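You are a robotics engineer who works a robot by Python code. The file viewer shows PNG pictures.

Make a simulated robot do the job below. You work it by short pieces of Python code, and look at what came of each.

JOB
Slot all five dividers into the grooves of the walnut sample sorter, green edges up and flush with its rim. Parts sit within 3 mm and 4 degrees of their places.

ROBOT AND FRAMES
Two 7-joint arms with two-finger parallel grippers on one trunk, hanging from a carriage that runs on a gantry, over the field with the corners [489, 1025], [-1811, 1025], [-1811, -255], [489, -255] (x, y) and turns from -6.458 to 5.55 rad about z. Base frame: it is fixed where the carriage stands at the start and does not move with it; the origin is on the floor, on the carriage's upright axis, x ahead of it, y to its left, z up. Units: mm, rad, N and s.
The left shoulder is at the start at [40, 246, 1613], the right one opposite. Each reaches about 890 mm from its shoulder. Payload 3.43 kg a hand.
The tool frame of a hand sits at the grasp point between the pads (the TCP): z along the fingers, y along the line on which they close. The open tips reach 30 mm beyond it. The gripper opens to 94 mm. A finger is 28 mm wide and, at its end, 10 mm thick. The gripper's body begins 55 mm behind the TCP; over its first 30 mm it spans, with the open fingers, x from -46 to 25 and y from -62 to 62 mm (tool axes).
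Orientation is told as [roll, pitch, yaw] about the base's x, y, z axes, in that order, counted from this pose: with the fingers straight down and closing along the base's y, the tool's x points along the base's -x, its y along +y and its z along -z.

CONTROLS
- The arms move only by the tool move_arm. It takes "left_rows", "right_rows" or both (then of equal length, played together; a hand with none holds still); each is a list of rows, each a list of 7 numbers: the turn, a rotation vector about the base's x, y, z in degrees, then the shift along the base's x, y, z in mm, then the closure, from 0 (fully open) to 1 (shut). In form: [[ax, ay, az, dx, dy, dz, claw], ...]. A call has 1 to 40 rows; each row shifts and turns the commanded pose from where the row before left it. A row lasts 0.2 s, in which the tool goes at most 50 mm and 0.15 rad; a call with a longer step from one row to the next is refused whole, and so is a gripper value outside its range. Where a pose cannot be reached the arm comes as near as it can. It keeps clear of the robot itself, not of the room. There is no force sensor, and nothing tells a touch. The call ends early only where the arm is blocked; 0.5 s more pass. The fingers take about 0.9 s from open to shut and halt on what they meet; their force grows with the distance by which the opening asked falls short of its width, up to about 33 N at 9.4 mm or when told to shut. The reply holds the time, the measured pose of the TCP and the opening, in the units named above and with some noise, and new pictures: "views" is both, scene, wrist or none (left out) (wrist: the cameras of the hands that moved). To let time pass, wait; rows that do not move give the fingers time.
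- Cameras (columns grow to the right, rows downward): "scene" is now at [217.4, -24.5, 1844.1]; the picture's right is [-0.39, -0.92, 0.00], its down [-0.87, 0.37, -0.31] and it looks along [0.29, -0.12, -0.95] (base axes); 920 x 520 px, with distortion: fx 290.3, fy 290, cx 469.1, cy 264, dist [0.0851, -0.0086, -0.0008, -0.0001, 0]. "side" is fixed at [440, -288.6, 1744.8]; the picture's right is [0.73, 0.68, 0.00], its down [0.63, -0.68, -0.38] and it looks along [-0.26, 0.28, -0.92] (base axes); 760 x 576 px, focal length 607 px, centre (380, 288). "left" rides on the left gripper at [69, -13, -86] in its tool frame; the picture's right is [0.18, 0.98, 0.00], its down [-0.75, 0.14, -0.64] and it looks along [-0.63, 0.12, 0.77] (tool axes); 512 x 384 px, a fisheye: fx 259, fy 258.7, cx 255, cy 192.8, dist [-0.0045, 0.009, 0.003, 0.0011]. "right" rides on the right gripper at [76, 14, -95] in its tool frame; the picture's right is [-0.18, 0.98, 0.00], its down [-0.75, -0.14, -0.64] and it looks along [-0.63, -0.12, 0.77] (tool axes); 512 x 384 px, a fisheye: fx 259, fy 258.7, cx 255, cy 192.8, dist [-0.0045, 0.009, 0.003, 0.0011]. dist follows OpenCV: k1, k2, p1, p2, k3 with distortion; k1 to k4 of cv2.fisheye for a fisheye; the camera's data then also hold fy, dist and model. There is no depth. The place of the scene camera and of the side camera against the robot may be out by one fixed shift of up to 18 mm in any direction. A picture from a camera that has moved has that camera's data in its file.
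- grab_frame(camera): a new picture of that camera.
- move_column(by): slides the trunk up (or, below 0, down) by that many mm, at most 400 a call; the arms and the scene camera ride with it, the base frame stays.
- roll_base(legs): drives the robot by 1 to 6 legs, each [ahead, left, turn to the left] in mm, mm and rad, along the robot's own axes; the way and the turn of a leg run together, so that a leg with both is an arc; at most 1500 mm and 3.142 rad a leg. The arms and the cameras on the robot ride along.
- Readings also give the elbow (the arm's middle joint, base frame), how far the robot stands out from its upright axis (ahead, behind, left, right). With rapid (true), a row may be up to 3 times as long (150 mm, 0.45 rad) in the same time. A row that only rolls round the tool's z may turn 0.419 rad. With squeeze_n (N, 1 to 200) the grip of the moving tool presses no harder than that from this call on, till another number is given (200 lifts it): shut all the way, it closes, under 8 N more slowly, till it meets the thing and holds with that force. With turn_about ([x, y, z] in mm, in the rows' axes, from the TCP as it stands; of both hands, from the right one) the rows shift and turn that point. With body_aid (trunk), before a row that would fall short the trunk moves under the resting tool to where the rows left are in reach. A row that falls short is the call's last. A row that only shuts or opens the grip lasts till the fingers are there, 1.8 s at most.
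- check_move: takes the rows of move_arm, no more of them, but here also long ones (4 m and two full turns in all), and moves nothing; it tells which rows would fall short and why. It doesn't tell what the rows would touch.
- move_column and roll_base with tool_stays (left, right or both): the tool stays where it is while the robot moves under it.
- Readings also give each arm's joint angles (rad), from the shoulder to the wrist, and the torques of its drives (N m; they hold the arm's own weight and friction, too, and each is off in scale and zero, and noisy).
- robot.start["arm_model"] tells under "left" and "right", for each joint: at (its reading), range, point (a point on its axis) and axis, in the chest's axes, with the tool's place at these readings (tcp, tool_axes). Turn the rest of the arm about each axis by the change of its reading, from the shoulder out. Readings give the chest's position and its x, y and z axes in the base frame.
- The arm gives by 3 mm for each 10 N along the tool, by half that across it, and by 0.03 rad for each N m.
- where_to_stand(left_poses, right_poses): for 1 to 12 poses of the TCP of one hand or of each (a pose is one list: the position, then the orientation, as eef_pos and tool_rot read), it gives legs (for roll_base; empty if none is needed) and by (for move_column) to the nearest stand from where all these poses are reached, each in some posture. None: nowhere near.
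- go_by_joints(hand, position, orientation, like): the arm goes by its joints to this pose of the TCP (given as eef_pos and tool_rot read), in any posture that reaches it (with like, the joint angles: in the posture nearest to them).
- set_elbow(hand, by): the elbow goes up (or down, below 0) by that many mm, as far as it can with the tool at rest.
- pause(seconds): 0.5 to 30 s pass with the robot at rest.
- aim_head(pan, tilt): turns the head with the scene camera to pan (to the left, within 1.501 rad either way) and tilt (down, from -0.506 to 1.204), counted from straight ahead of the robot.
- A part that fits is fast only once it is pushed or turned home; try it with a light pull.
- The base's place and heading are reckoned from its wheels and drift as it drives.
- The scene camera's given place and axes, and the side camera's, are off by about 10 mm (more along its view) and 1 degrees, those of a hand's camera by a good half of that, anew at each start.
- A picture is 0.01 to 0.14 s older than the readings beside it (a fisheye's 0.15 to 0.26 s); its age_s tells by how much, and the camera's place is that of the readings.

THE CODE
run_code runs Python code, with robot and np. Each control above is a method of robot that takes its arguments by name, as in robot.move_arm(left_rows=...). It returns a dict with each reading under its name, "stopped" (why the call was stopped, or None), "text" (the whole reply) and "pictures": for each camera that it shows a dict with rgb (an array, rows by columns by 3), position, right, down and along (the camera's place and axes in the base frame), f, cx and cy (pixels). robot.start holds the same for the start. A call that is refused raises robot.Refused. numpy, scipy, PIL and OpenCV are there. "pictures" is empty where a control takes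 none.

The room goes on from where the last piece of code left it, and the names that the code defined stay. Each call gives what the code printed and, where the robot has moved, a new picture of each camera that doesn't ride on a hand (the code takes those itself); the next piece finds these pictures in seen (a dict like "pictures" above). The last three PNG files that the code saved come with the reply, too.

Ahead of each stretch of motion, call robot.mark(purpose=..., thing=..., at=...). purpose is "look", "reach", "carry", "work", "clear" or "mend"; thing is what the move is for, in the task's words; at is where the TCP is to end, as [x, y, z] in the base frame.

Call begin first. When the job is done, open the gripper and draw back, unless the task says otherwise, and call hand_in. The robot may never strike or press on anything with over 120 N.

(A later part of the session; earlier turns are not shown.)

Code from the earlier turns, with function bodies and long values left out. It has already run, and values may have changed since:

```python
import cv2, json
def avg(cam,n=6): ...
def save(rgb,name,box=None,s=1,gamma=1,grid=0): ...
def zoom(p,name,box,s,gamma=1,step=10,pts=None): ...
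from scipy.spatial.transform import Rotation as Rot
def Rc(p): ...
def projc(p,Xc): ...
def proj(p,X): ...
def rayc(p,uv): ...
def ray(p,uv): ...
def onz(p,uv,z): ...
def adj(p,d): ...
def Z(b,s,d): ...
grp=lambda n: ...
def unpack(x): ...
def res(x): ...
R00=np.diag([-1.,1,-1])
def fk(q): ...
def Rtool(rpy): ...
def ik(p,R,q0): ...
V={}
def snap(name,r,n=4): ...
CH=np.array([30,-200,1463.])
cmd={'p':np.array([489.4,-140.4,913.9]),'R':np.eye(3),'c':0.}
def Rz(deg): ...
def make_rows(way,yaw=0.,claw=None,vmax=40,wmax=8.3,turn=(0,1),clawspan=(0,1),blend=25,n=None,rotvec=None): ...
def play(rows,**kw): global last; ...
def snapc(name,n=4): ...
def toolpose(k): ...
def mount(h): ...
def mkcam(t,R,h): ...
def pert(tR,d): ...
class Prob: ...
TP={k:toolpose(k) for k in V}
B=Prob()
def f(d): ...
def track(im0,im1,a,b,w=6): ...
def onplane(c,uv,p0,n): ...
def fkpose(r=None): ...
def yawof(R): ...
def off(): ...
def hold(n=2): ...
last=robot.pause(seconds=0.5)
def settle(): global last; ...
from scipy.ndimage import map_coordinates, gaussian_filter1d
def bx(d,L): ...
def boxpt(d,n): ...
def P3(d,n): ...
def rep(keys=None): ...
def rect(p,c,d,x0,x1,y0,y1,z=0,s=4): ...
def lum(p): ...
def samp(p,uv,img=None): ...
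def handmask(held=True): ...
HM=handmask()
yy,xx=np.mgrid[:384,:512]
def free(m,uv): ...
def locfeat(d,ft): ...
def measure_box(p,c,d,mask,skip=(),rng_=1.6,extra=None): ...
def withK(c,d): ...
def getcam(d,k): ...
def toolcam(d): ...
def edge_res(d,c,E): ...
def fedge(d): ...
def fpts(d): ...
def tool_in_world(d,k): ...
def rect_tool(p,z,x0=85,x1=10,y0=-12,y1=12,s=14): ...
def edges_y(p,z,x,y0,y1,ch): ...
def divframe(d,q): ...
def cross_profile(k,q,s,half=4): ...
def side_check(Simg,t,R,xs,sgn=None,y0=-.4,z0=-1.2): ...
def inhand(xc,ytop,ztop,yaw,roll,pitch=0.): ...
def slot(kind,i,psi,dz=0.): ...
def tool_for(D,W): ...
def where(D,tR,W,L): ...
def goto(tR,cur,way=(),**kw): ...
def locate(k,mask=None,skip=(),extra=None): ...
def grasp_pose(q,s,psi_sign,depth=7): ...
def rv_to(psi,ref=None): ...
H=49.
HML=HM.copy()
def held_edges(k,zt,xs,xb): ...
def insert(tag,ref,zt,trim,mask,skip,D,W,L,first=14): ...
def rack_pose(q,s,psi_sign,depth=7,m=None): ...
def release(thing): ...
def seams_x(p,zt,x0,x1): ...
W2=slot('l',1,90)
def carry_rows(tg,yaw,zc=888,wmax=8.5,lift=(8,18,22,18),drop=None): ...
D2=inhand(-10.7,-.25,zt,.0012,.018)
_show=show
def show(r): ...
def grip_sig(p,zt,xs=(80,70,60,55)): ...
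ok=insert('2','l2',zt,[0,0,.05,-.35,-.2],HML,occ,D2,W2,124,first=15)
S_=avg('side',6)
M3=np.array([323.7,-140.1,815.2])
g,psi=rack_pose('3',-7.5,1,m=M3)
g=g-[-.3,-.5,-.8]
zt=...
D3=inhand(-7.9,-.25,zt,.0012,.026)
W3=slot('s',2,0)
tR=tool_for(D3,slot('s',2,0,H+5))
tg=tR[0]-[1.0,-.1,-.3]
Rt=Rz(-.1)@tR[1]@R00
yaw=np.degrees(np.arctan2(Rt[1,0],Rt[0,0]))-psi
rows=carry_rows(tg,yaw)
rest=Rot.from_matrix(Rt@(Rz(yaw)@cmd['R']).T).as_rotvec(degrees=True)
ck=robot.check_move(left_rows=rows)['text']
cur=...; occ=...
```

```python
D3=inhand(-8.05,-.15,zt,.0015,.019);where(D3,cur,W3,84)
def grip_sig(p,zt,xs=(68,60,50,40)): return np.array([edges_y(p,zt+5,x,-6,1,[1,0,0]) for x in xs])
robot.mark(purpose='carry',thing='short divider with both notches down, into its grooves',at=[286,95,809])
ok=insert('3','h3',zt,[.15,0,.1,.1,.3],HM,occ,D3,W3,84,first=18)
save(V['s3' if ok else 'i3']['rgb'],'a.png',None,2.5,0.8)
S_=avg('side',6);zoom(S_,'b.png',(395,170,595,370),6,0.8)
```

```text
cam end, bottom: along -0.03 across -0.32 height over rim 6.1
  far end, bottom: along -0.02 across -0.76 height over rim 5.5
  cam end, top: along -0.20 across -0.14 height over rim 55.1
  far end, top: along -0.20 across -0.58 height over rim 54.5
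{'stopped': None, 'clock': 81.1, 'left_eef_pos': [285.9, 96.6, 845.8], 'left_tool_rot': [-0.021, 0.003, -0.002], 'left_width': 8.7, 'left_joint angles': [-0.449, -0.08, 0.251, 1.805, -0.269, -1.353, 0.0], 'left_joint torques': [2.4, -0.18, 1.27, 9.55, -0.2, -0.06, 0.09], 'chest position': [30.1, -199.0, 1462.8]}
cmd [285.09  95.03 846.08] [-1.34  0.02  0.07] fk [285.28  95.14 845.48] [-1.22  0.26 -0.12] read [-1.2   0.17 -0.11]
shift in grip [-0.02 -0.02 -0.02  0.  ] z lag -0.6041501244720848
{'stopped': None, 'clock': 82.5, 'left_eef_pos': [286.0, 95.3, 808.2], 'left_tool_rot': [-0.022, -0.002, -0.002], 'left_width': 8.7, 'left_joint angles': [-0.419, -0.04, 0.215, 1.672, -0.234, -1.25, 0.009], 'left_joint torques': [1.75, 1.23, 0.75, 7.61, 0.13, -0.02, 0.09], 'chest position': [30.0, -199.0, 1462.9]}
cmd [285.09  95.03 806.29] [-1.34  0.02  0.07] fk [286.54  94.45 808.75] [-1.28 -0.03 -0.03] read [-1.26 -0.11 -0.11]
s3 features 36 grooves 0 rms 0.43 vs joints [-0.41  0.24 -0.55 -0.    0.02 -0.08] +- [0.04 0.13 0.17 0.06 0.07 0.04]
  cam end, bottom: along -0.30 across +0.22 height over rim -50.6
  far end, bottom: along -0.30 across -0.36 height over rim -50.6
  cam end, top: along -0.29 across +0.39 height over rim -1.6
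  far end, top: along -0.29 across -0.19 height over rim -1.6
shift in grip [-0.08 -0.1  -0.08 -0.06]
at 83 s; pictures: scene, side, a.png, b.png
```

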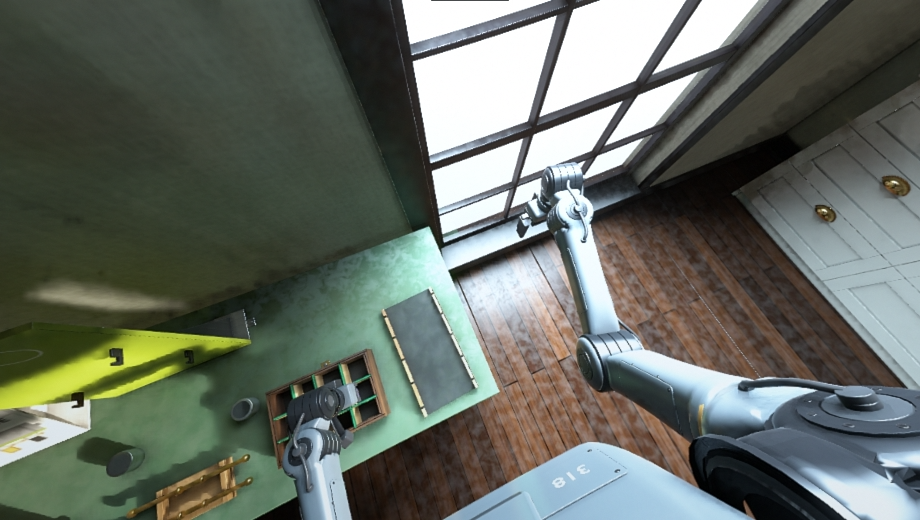

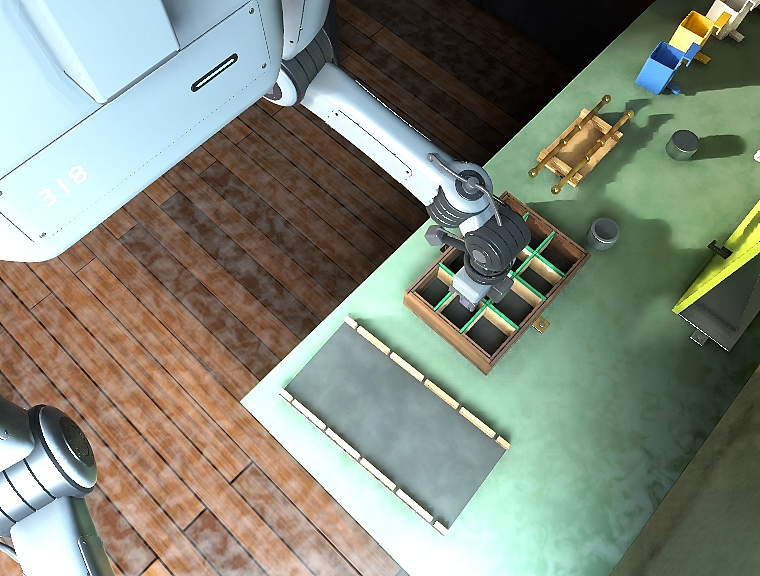

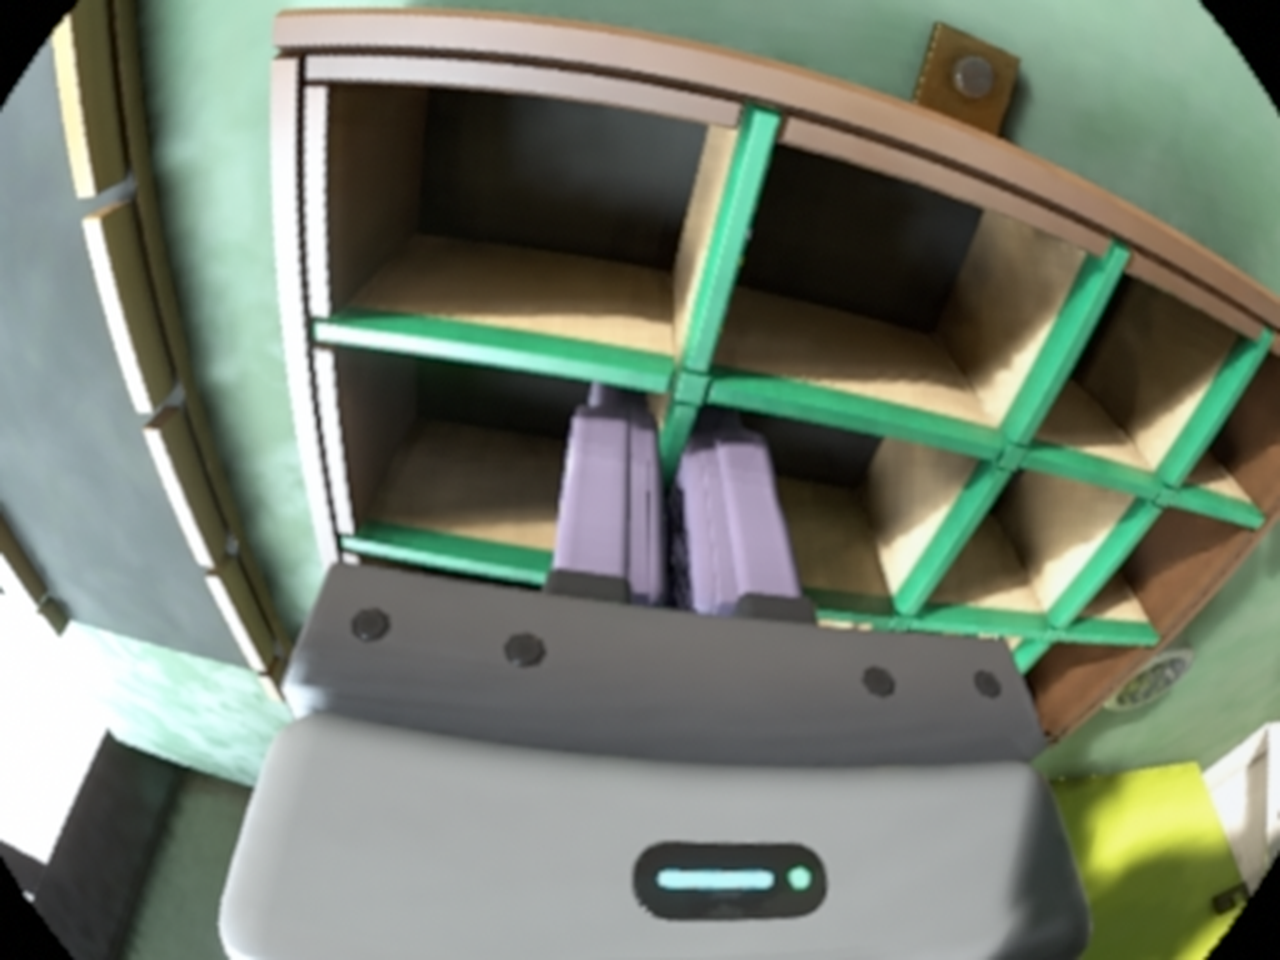

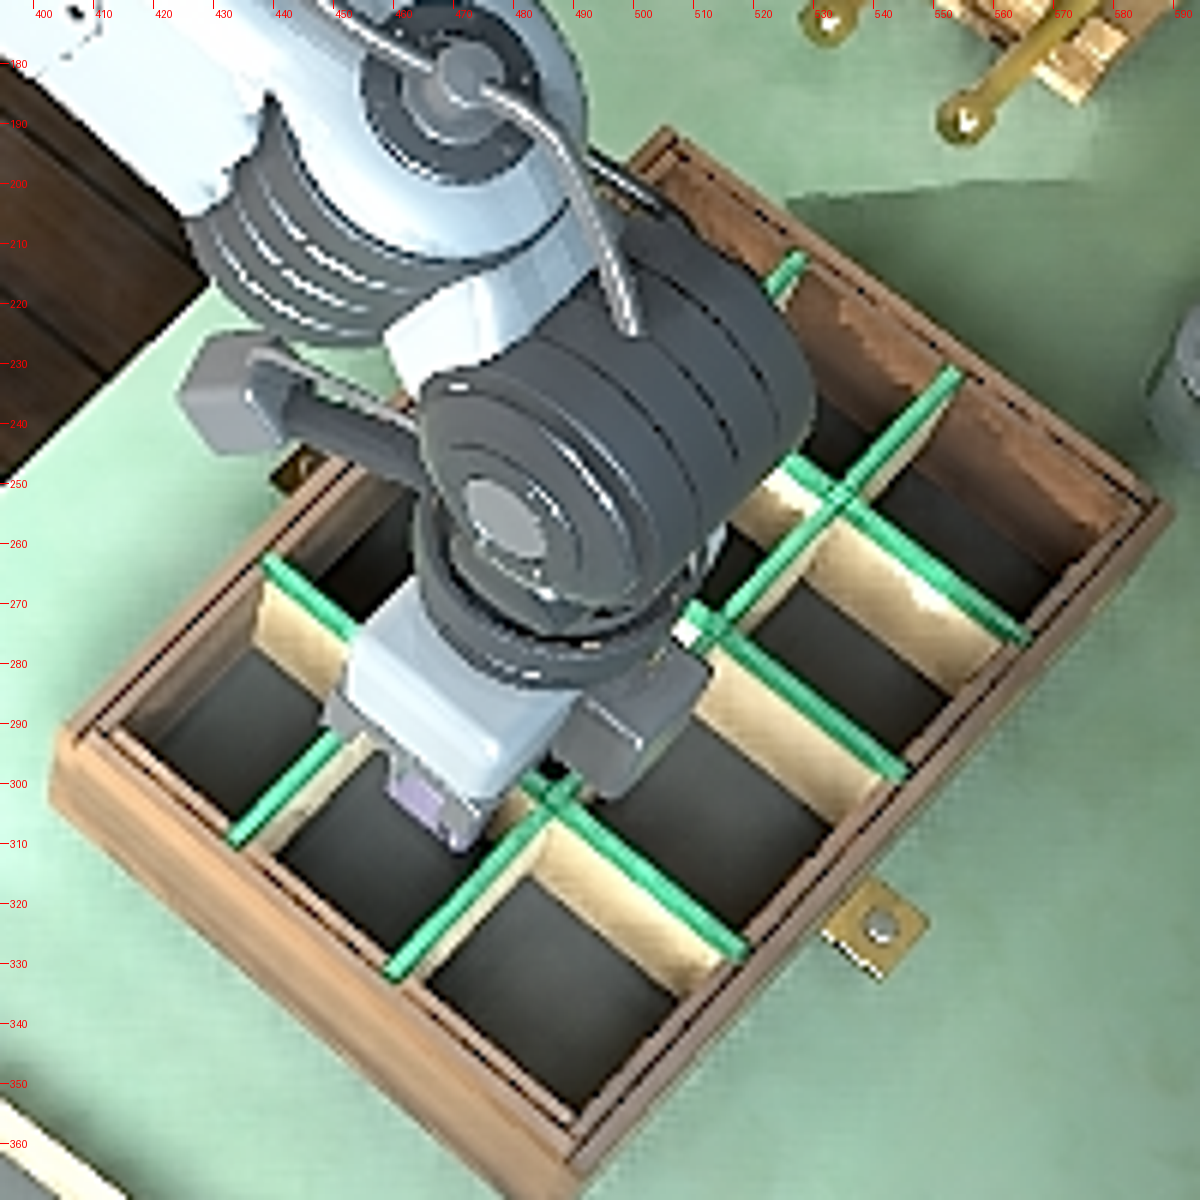

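```python
release('short divider with both notches down')
rows=make_rows([[*cmd['p'][:2],900],[290,-30,985]],rotvec=rv_to(0),claw=0.,clawspan=(.45,.9),turn=(.4,1),vmax=40)
ck=robot.check_move(left_rows=rows)['text'];print(ck);print(np.array(rows).round(1).T)
if ck.startswith('every'):
    robot.mark(purpose='clear',thing='sample sorter',at=[290,-30,985])
    play(rows);settle();p=snapc('end',6);S_end=avg('side',8)
    zoom(S_end,'a.png',(395,180,595,380),6,0.8);save(p['rgb'],'b.png',None,2.5,.8)
    save(rect(S_end,getcam(B.v,'S'),B.v,-100,100,-140,140,s=5),'c.png',gamma=.8)
```

```text
{'stopped': None, 'clock': 83.9, 'left_eef_pos': [284.8, 94.0, 810.4], 'left_tool_rot': [-0.021, -0.002, -0.002], 'left_width': 31.6, 'left_joint angles': [-0.424, -0.04, 0.215, 1.679, -0.234, -1.251, 0.009], 'left_joint torques': [2.4, 0.38, 0.94, 9.15, -0.21, -0.18, 0.11], 'chest position': [30.1, -199.1, 1462.8]}
cmd [285.09  95.03 809.49] [-1.34  0.02  0.07] fk [285.37  94.82 809.88] [-1.2  -0.08 -0.06] read [-1.2  -0.11 -0.11]
every row is in reach
[[  0.    0.    0.    0.2   0.3   0.3   0.3   0.2]
 [ -0.   -0.   -0.   -0.   -0.   -0.   -0.   -0. ]
 [ -0.   -0.   -0.   -0.   -0.   -0.   -0.   -0. ]
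 [  0.    0.    0.1   0.9   1.2   1.2   1.1   0.4]
 [  0.    0.   -2.5 -24.2 -30.7 -30.7 -27.3  -9.6]
 [ 11.6  33.   36.9  27.1  20.9  20.9  18.5   6.5]
 [  0.7   0.7   0.7   0.6   0.4   0.2   0.    0. ]]
{'stopped': None, 'clock': 86.0, 'left_eef_pos': [288.8, -29.1, 983.2], 'left_tool_rot': [0.004, 0.002, 0.005], 'left_width': 93.8, 'left_joint angles': [-0.473, 0.075, -0.216, 2.206, -0.216, -1.733, 0.447], 'left_joint torques': [1.4, -1.74, 0.06, 9.86, 0.03, 0.04, 0.08], 'chest position': [30.1, -199.0, 1462.8]}
cmd [290. -30. 985.] [-0.  0. -0.] fk [290.16 -30.87 983.83] [0.13 0.02 0.43] read [0.23 0.11 0.29]
at 86 s; pictures: scene, side, a.png, b.png, c.png
```

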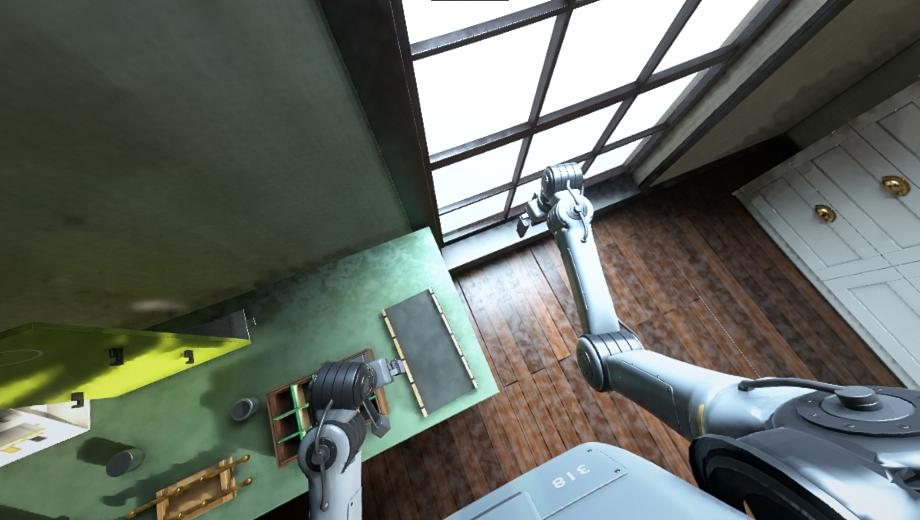

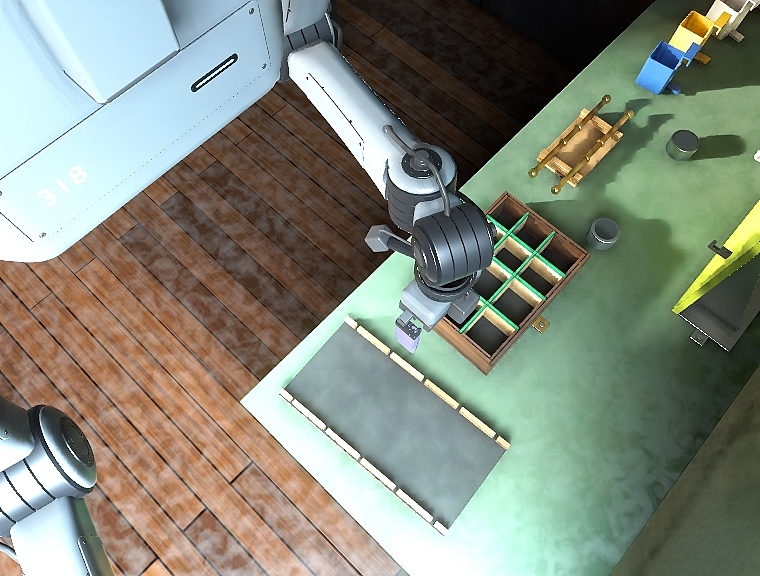

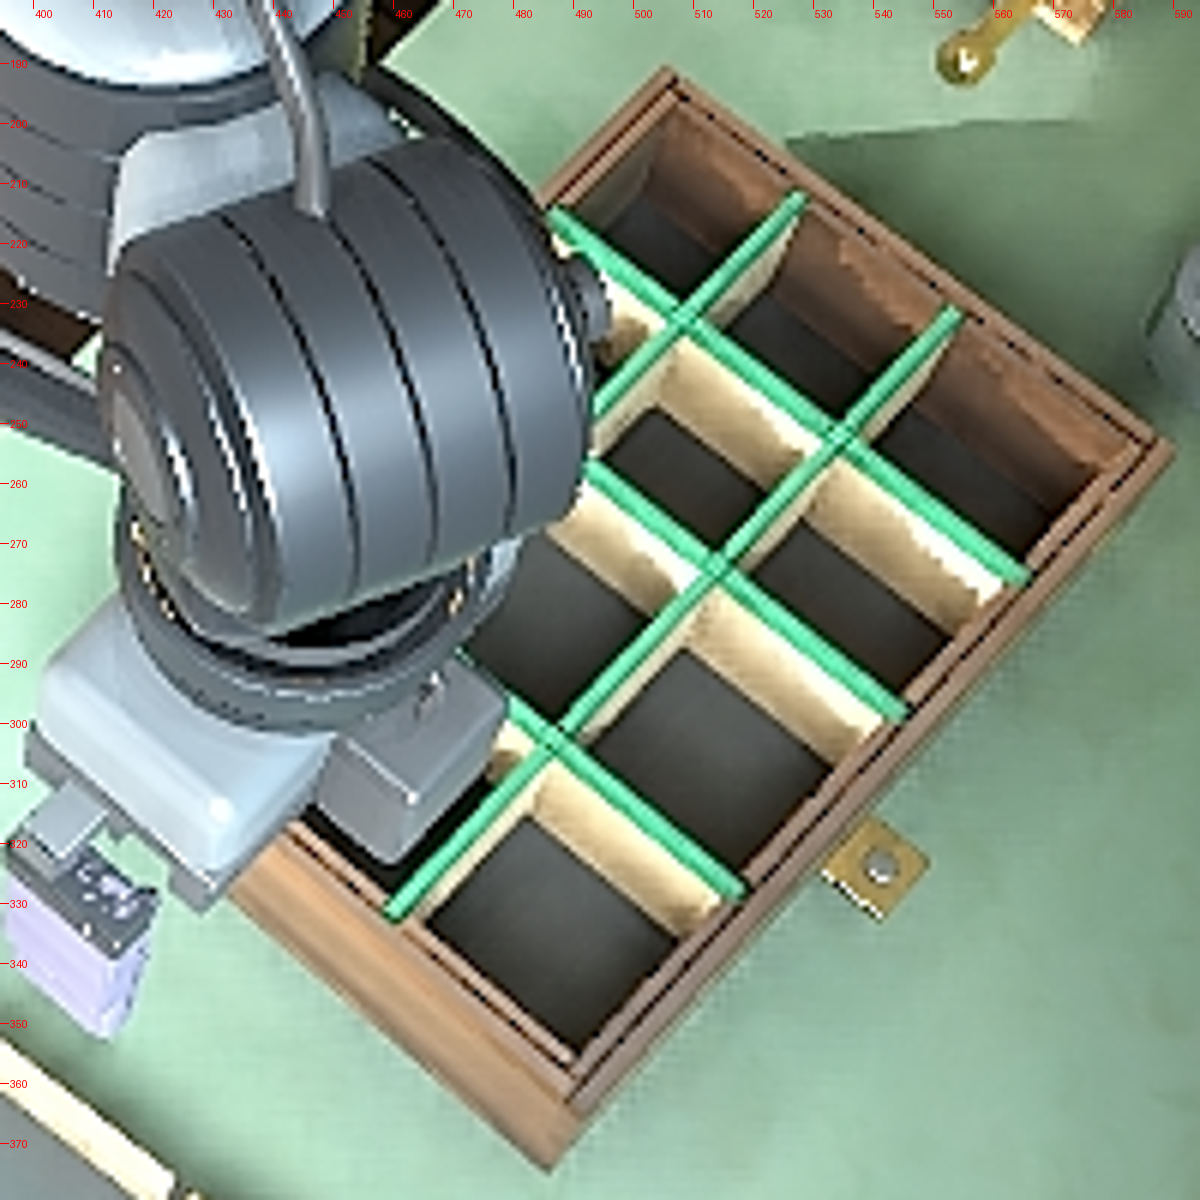

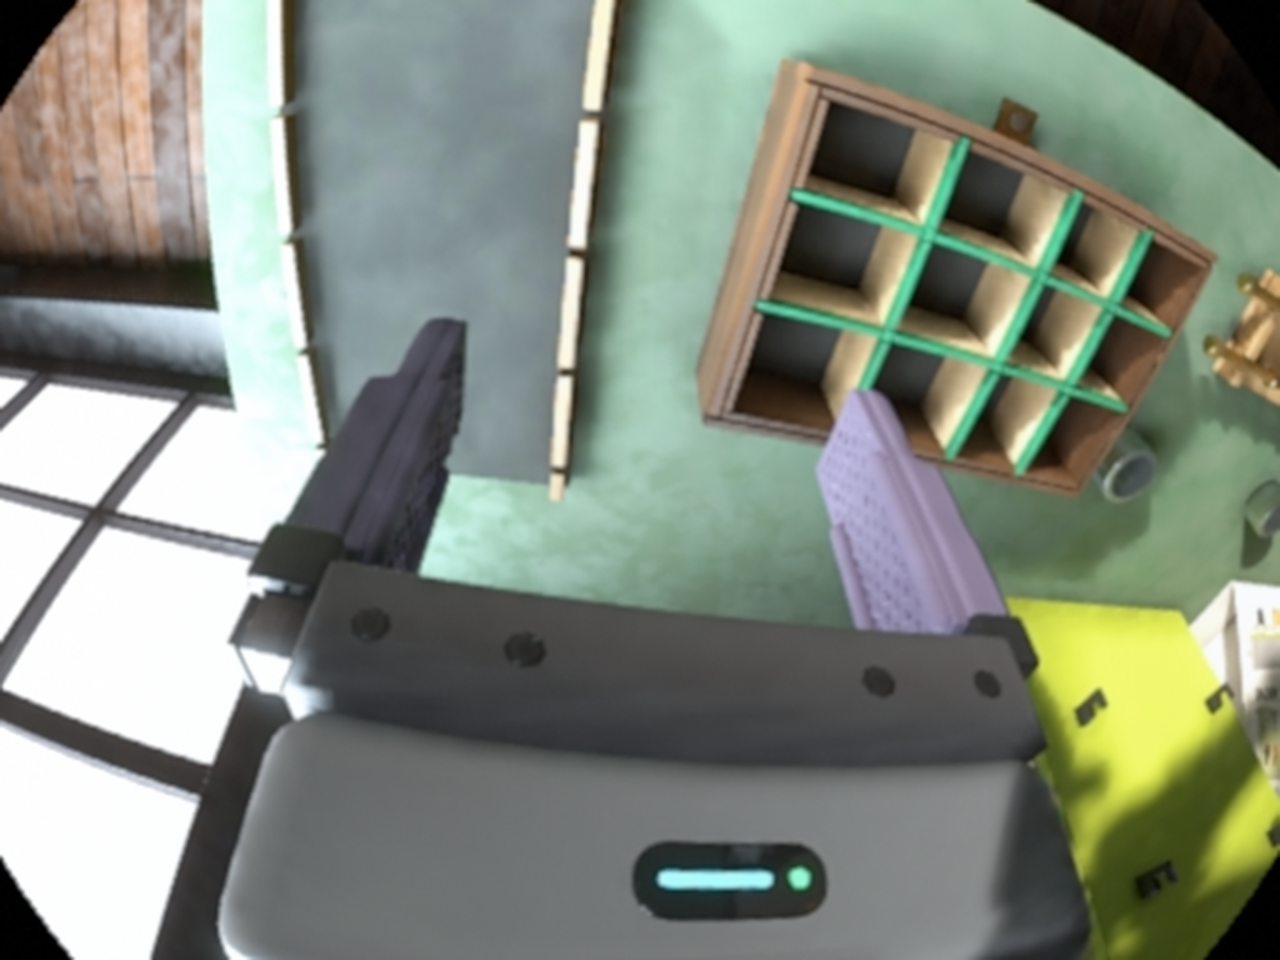

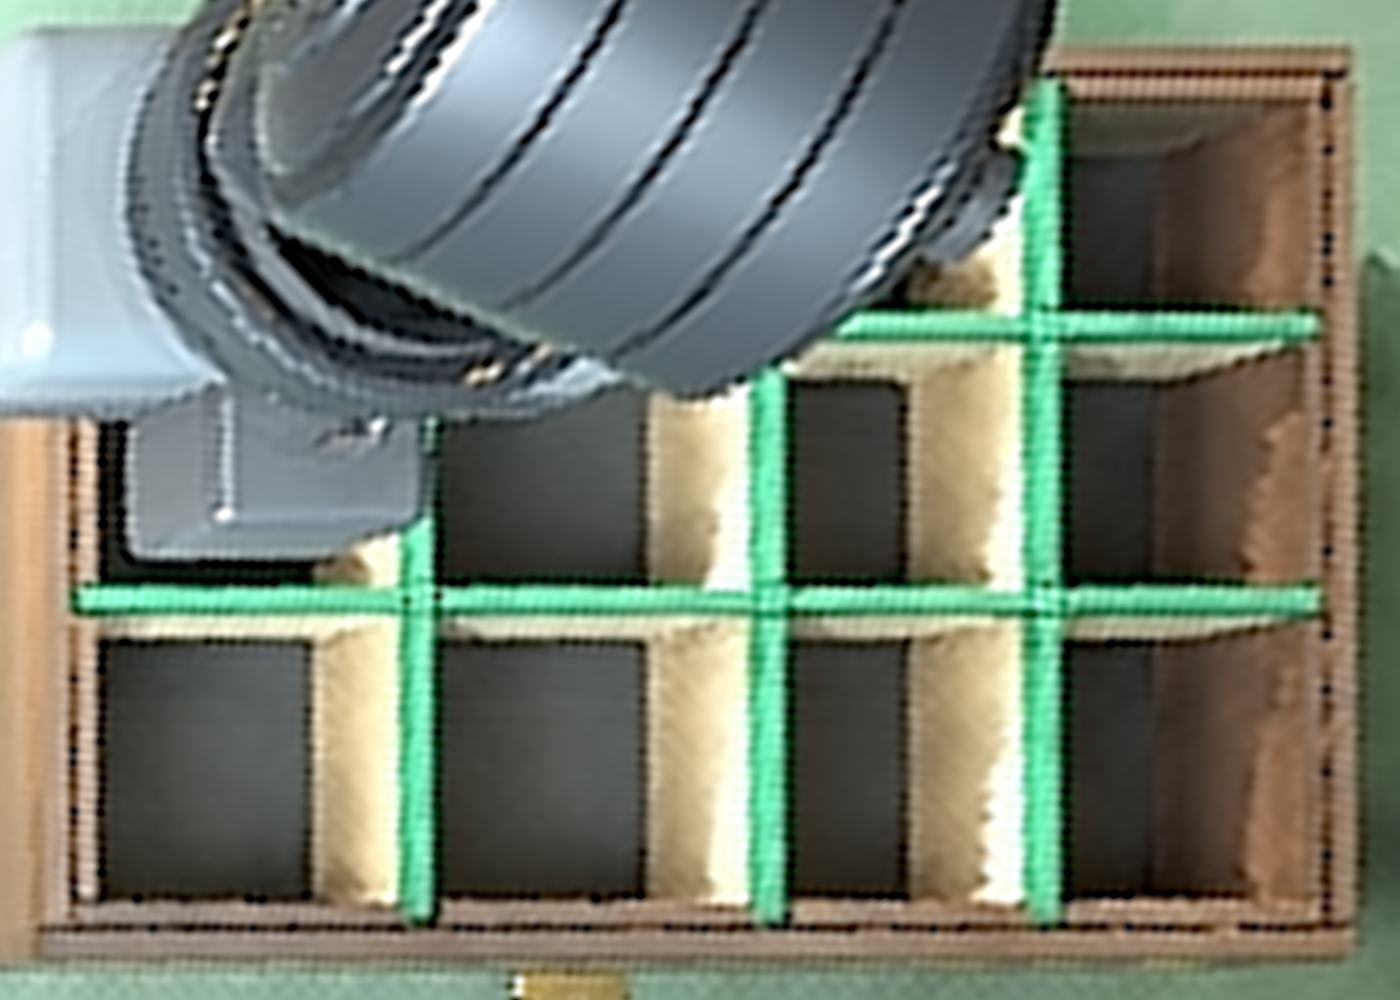

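```python
m=np.zeros((384,512),np.uint8);cv2.fillPoly(m,[np.array([(340,152),(358,155),(405,250),(325,250),(323,185)],np.int32)],1);m[np.hypot(xx-255,yy-192.8)>287]=1
locate('end',m,skip=occ);d=B.v;c=getcam(d,'end');im=rect(V['end'],c,d,-100,100,-140,140,s=10)
gr=im[...,1]-(im[...,0]+im[...,2])/2
def far_edge(pr,c0,o):
    i0=int((c0+o)*10);g=-gaussian_filter1d(pr,4,order=1)[i0-20:i0+70];return (np.argmax(g)-20)/10
for y in d['gy']: print('short at',round(y),[far_edge(gr[int((x+100)*10)-40:int((x+100)*10)+40].mean(0),y,140) for x in(-70,-8,35)])
for x in d['gx']: print('long at',round(x),[far_edge(gr[:,int((y+140)*10)-40:int((y+140)*10)+40].mean(1),x,100) for y in(-105,-20,42,105)])
save(im[::2,::2],'a.png',gamma=.8)
```

```text
end features 63 grooves 0 rms 0.07 vs joints [-0.54  0.72 -0.    0.02  0.02  0.04] +- [0.22 0.17 0.26 0.06 0.06 0.04]
short at 70 [np.float64(2.2), np.float64(2.0), np.float64(2.2)]
short at 15 [np.float64(2.1), np.float64(1.8), np.float64(2.0)]
short at -55 [np.float64(1.6), np.float64(1.6), np.float64(1.7)]
long at -35 [np.float64(2.2), np.float64(2.0), np.float64(2.1), np.float64(2.5)]
long at 20 [np.float64(2.2), np.float64(1.8), np.float64(1.6), np.float64(2.4)]
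at 86 s; pictures: a.png
```

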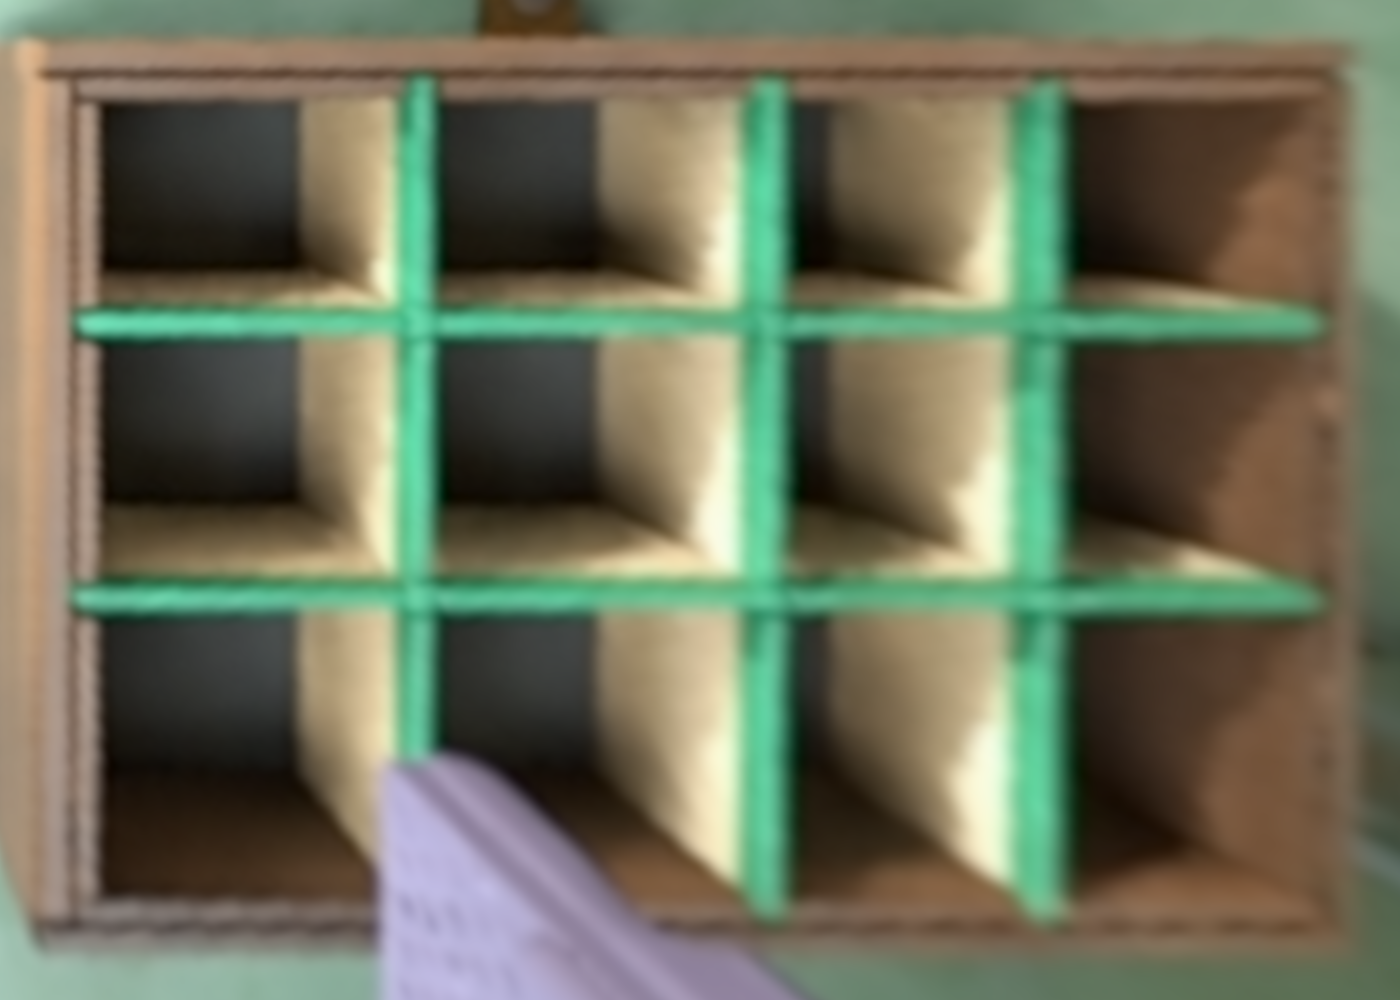

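Request:
hand_in()

```text
Handed in.
```

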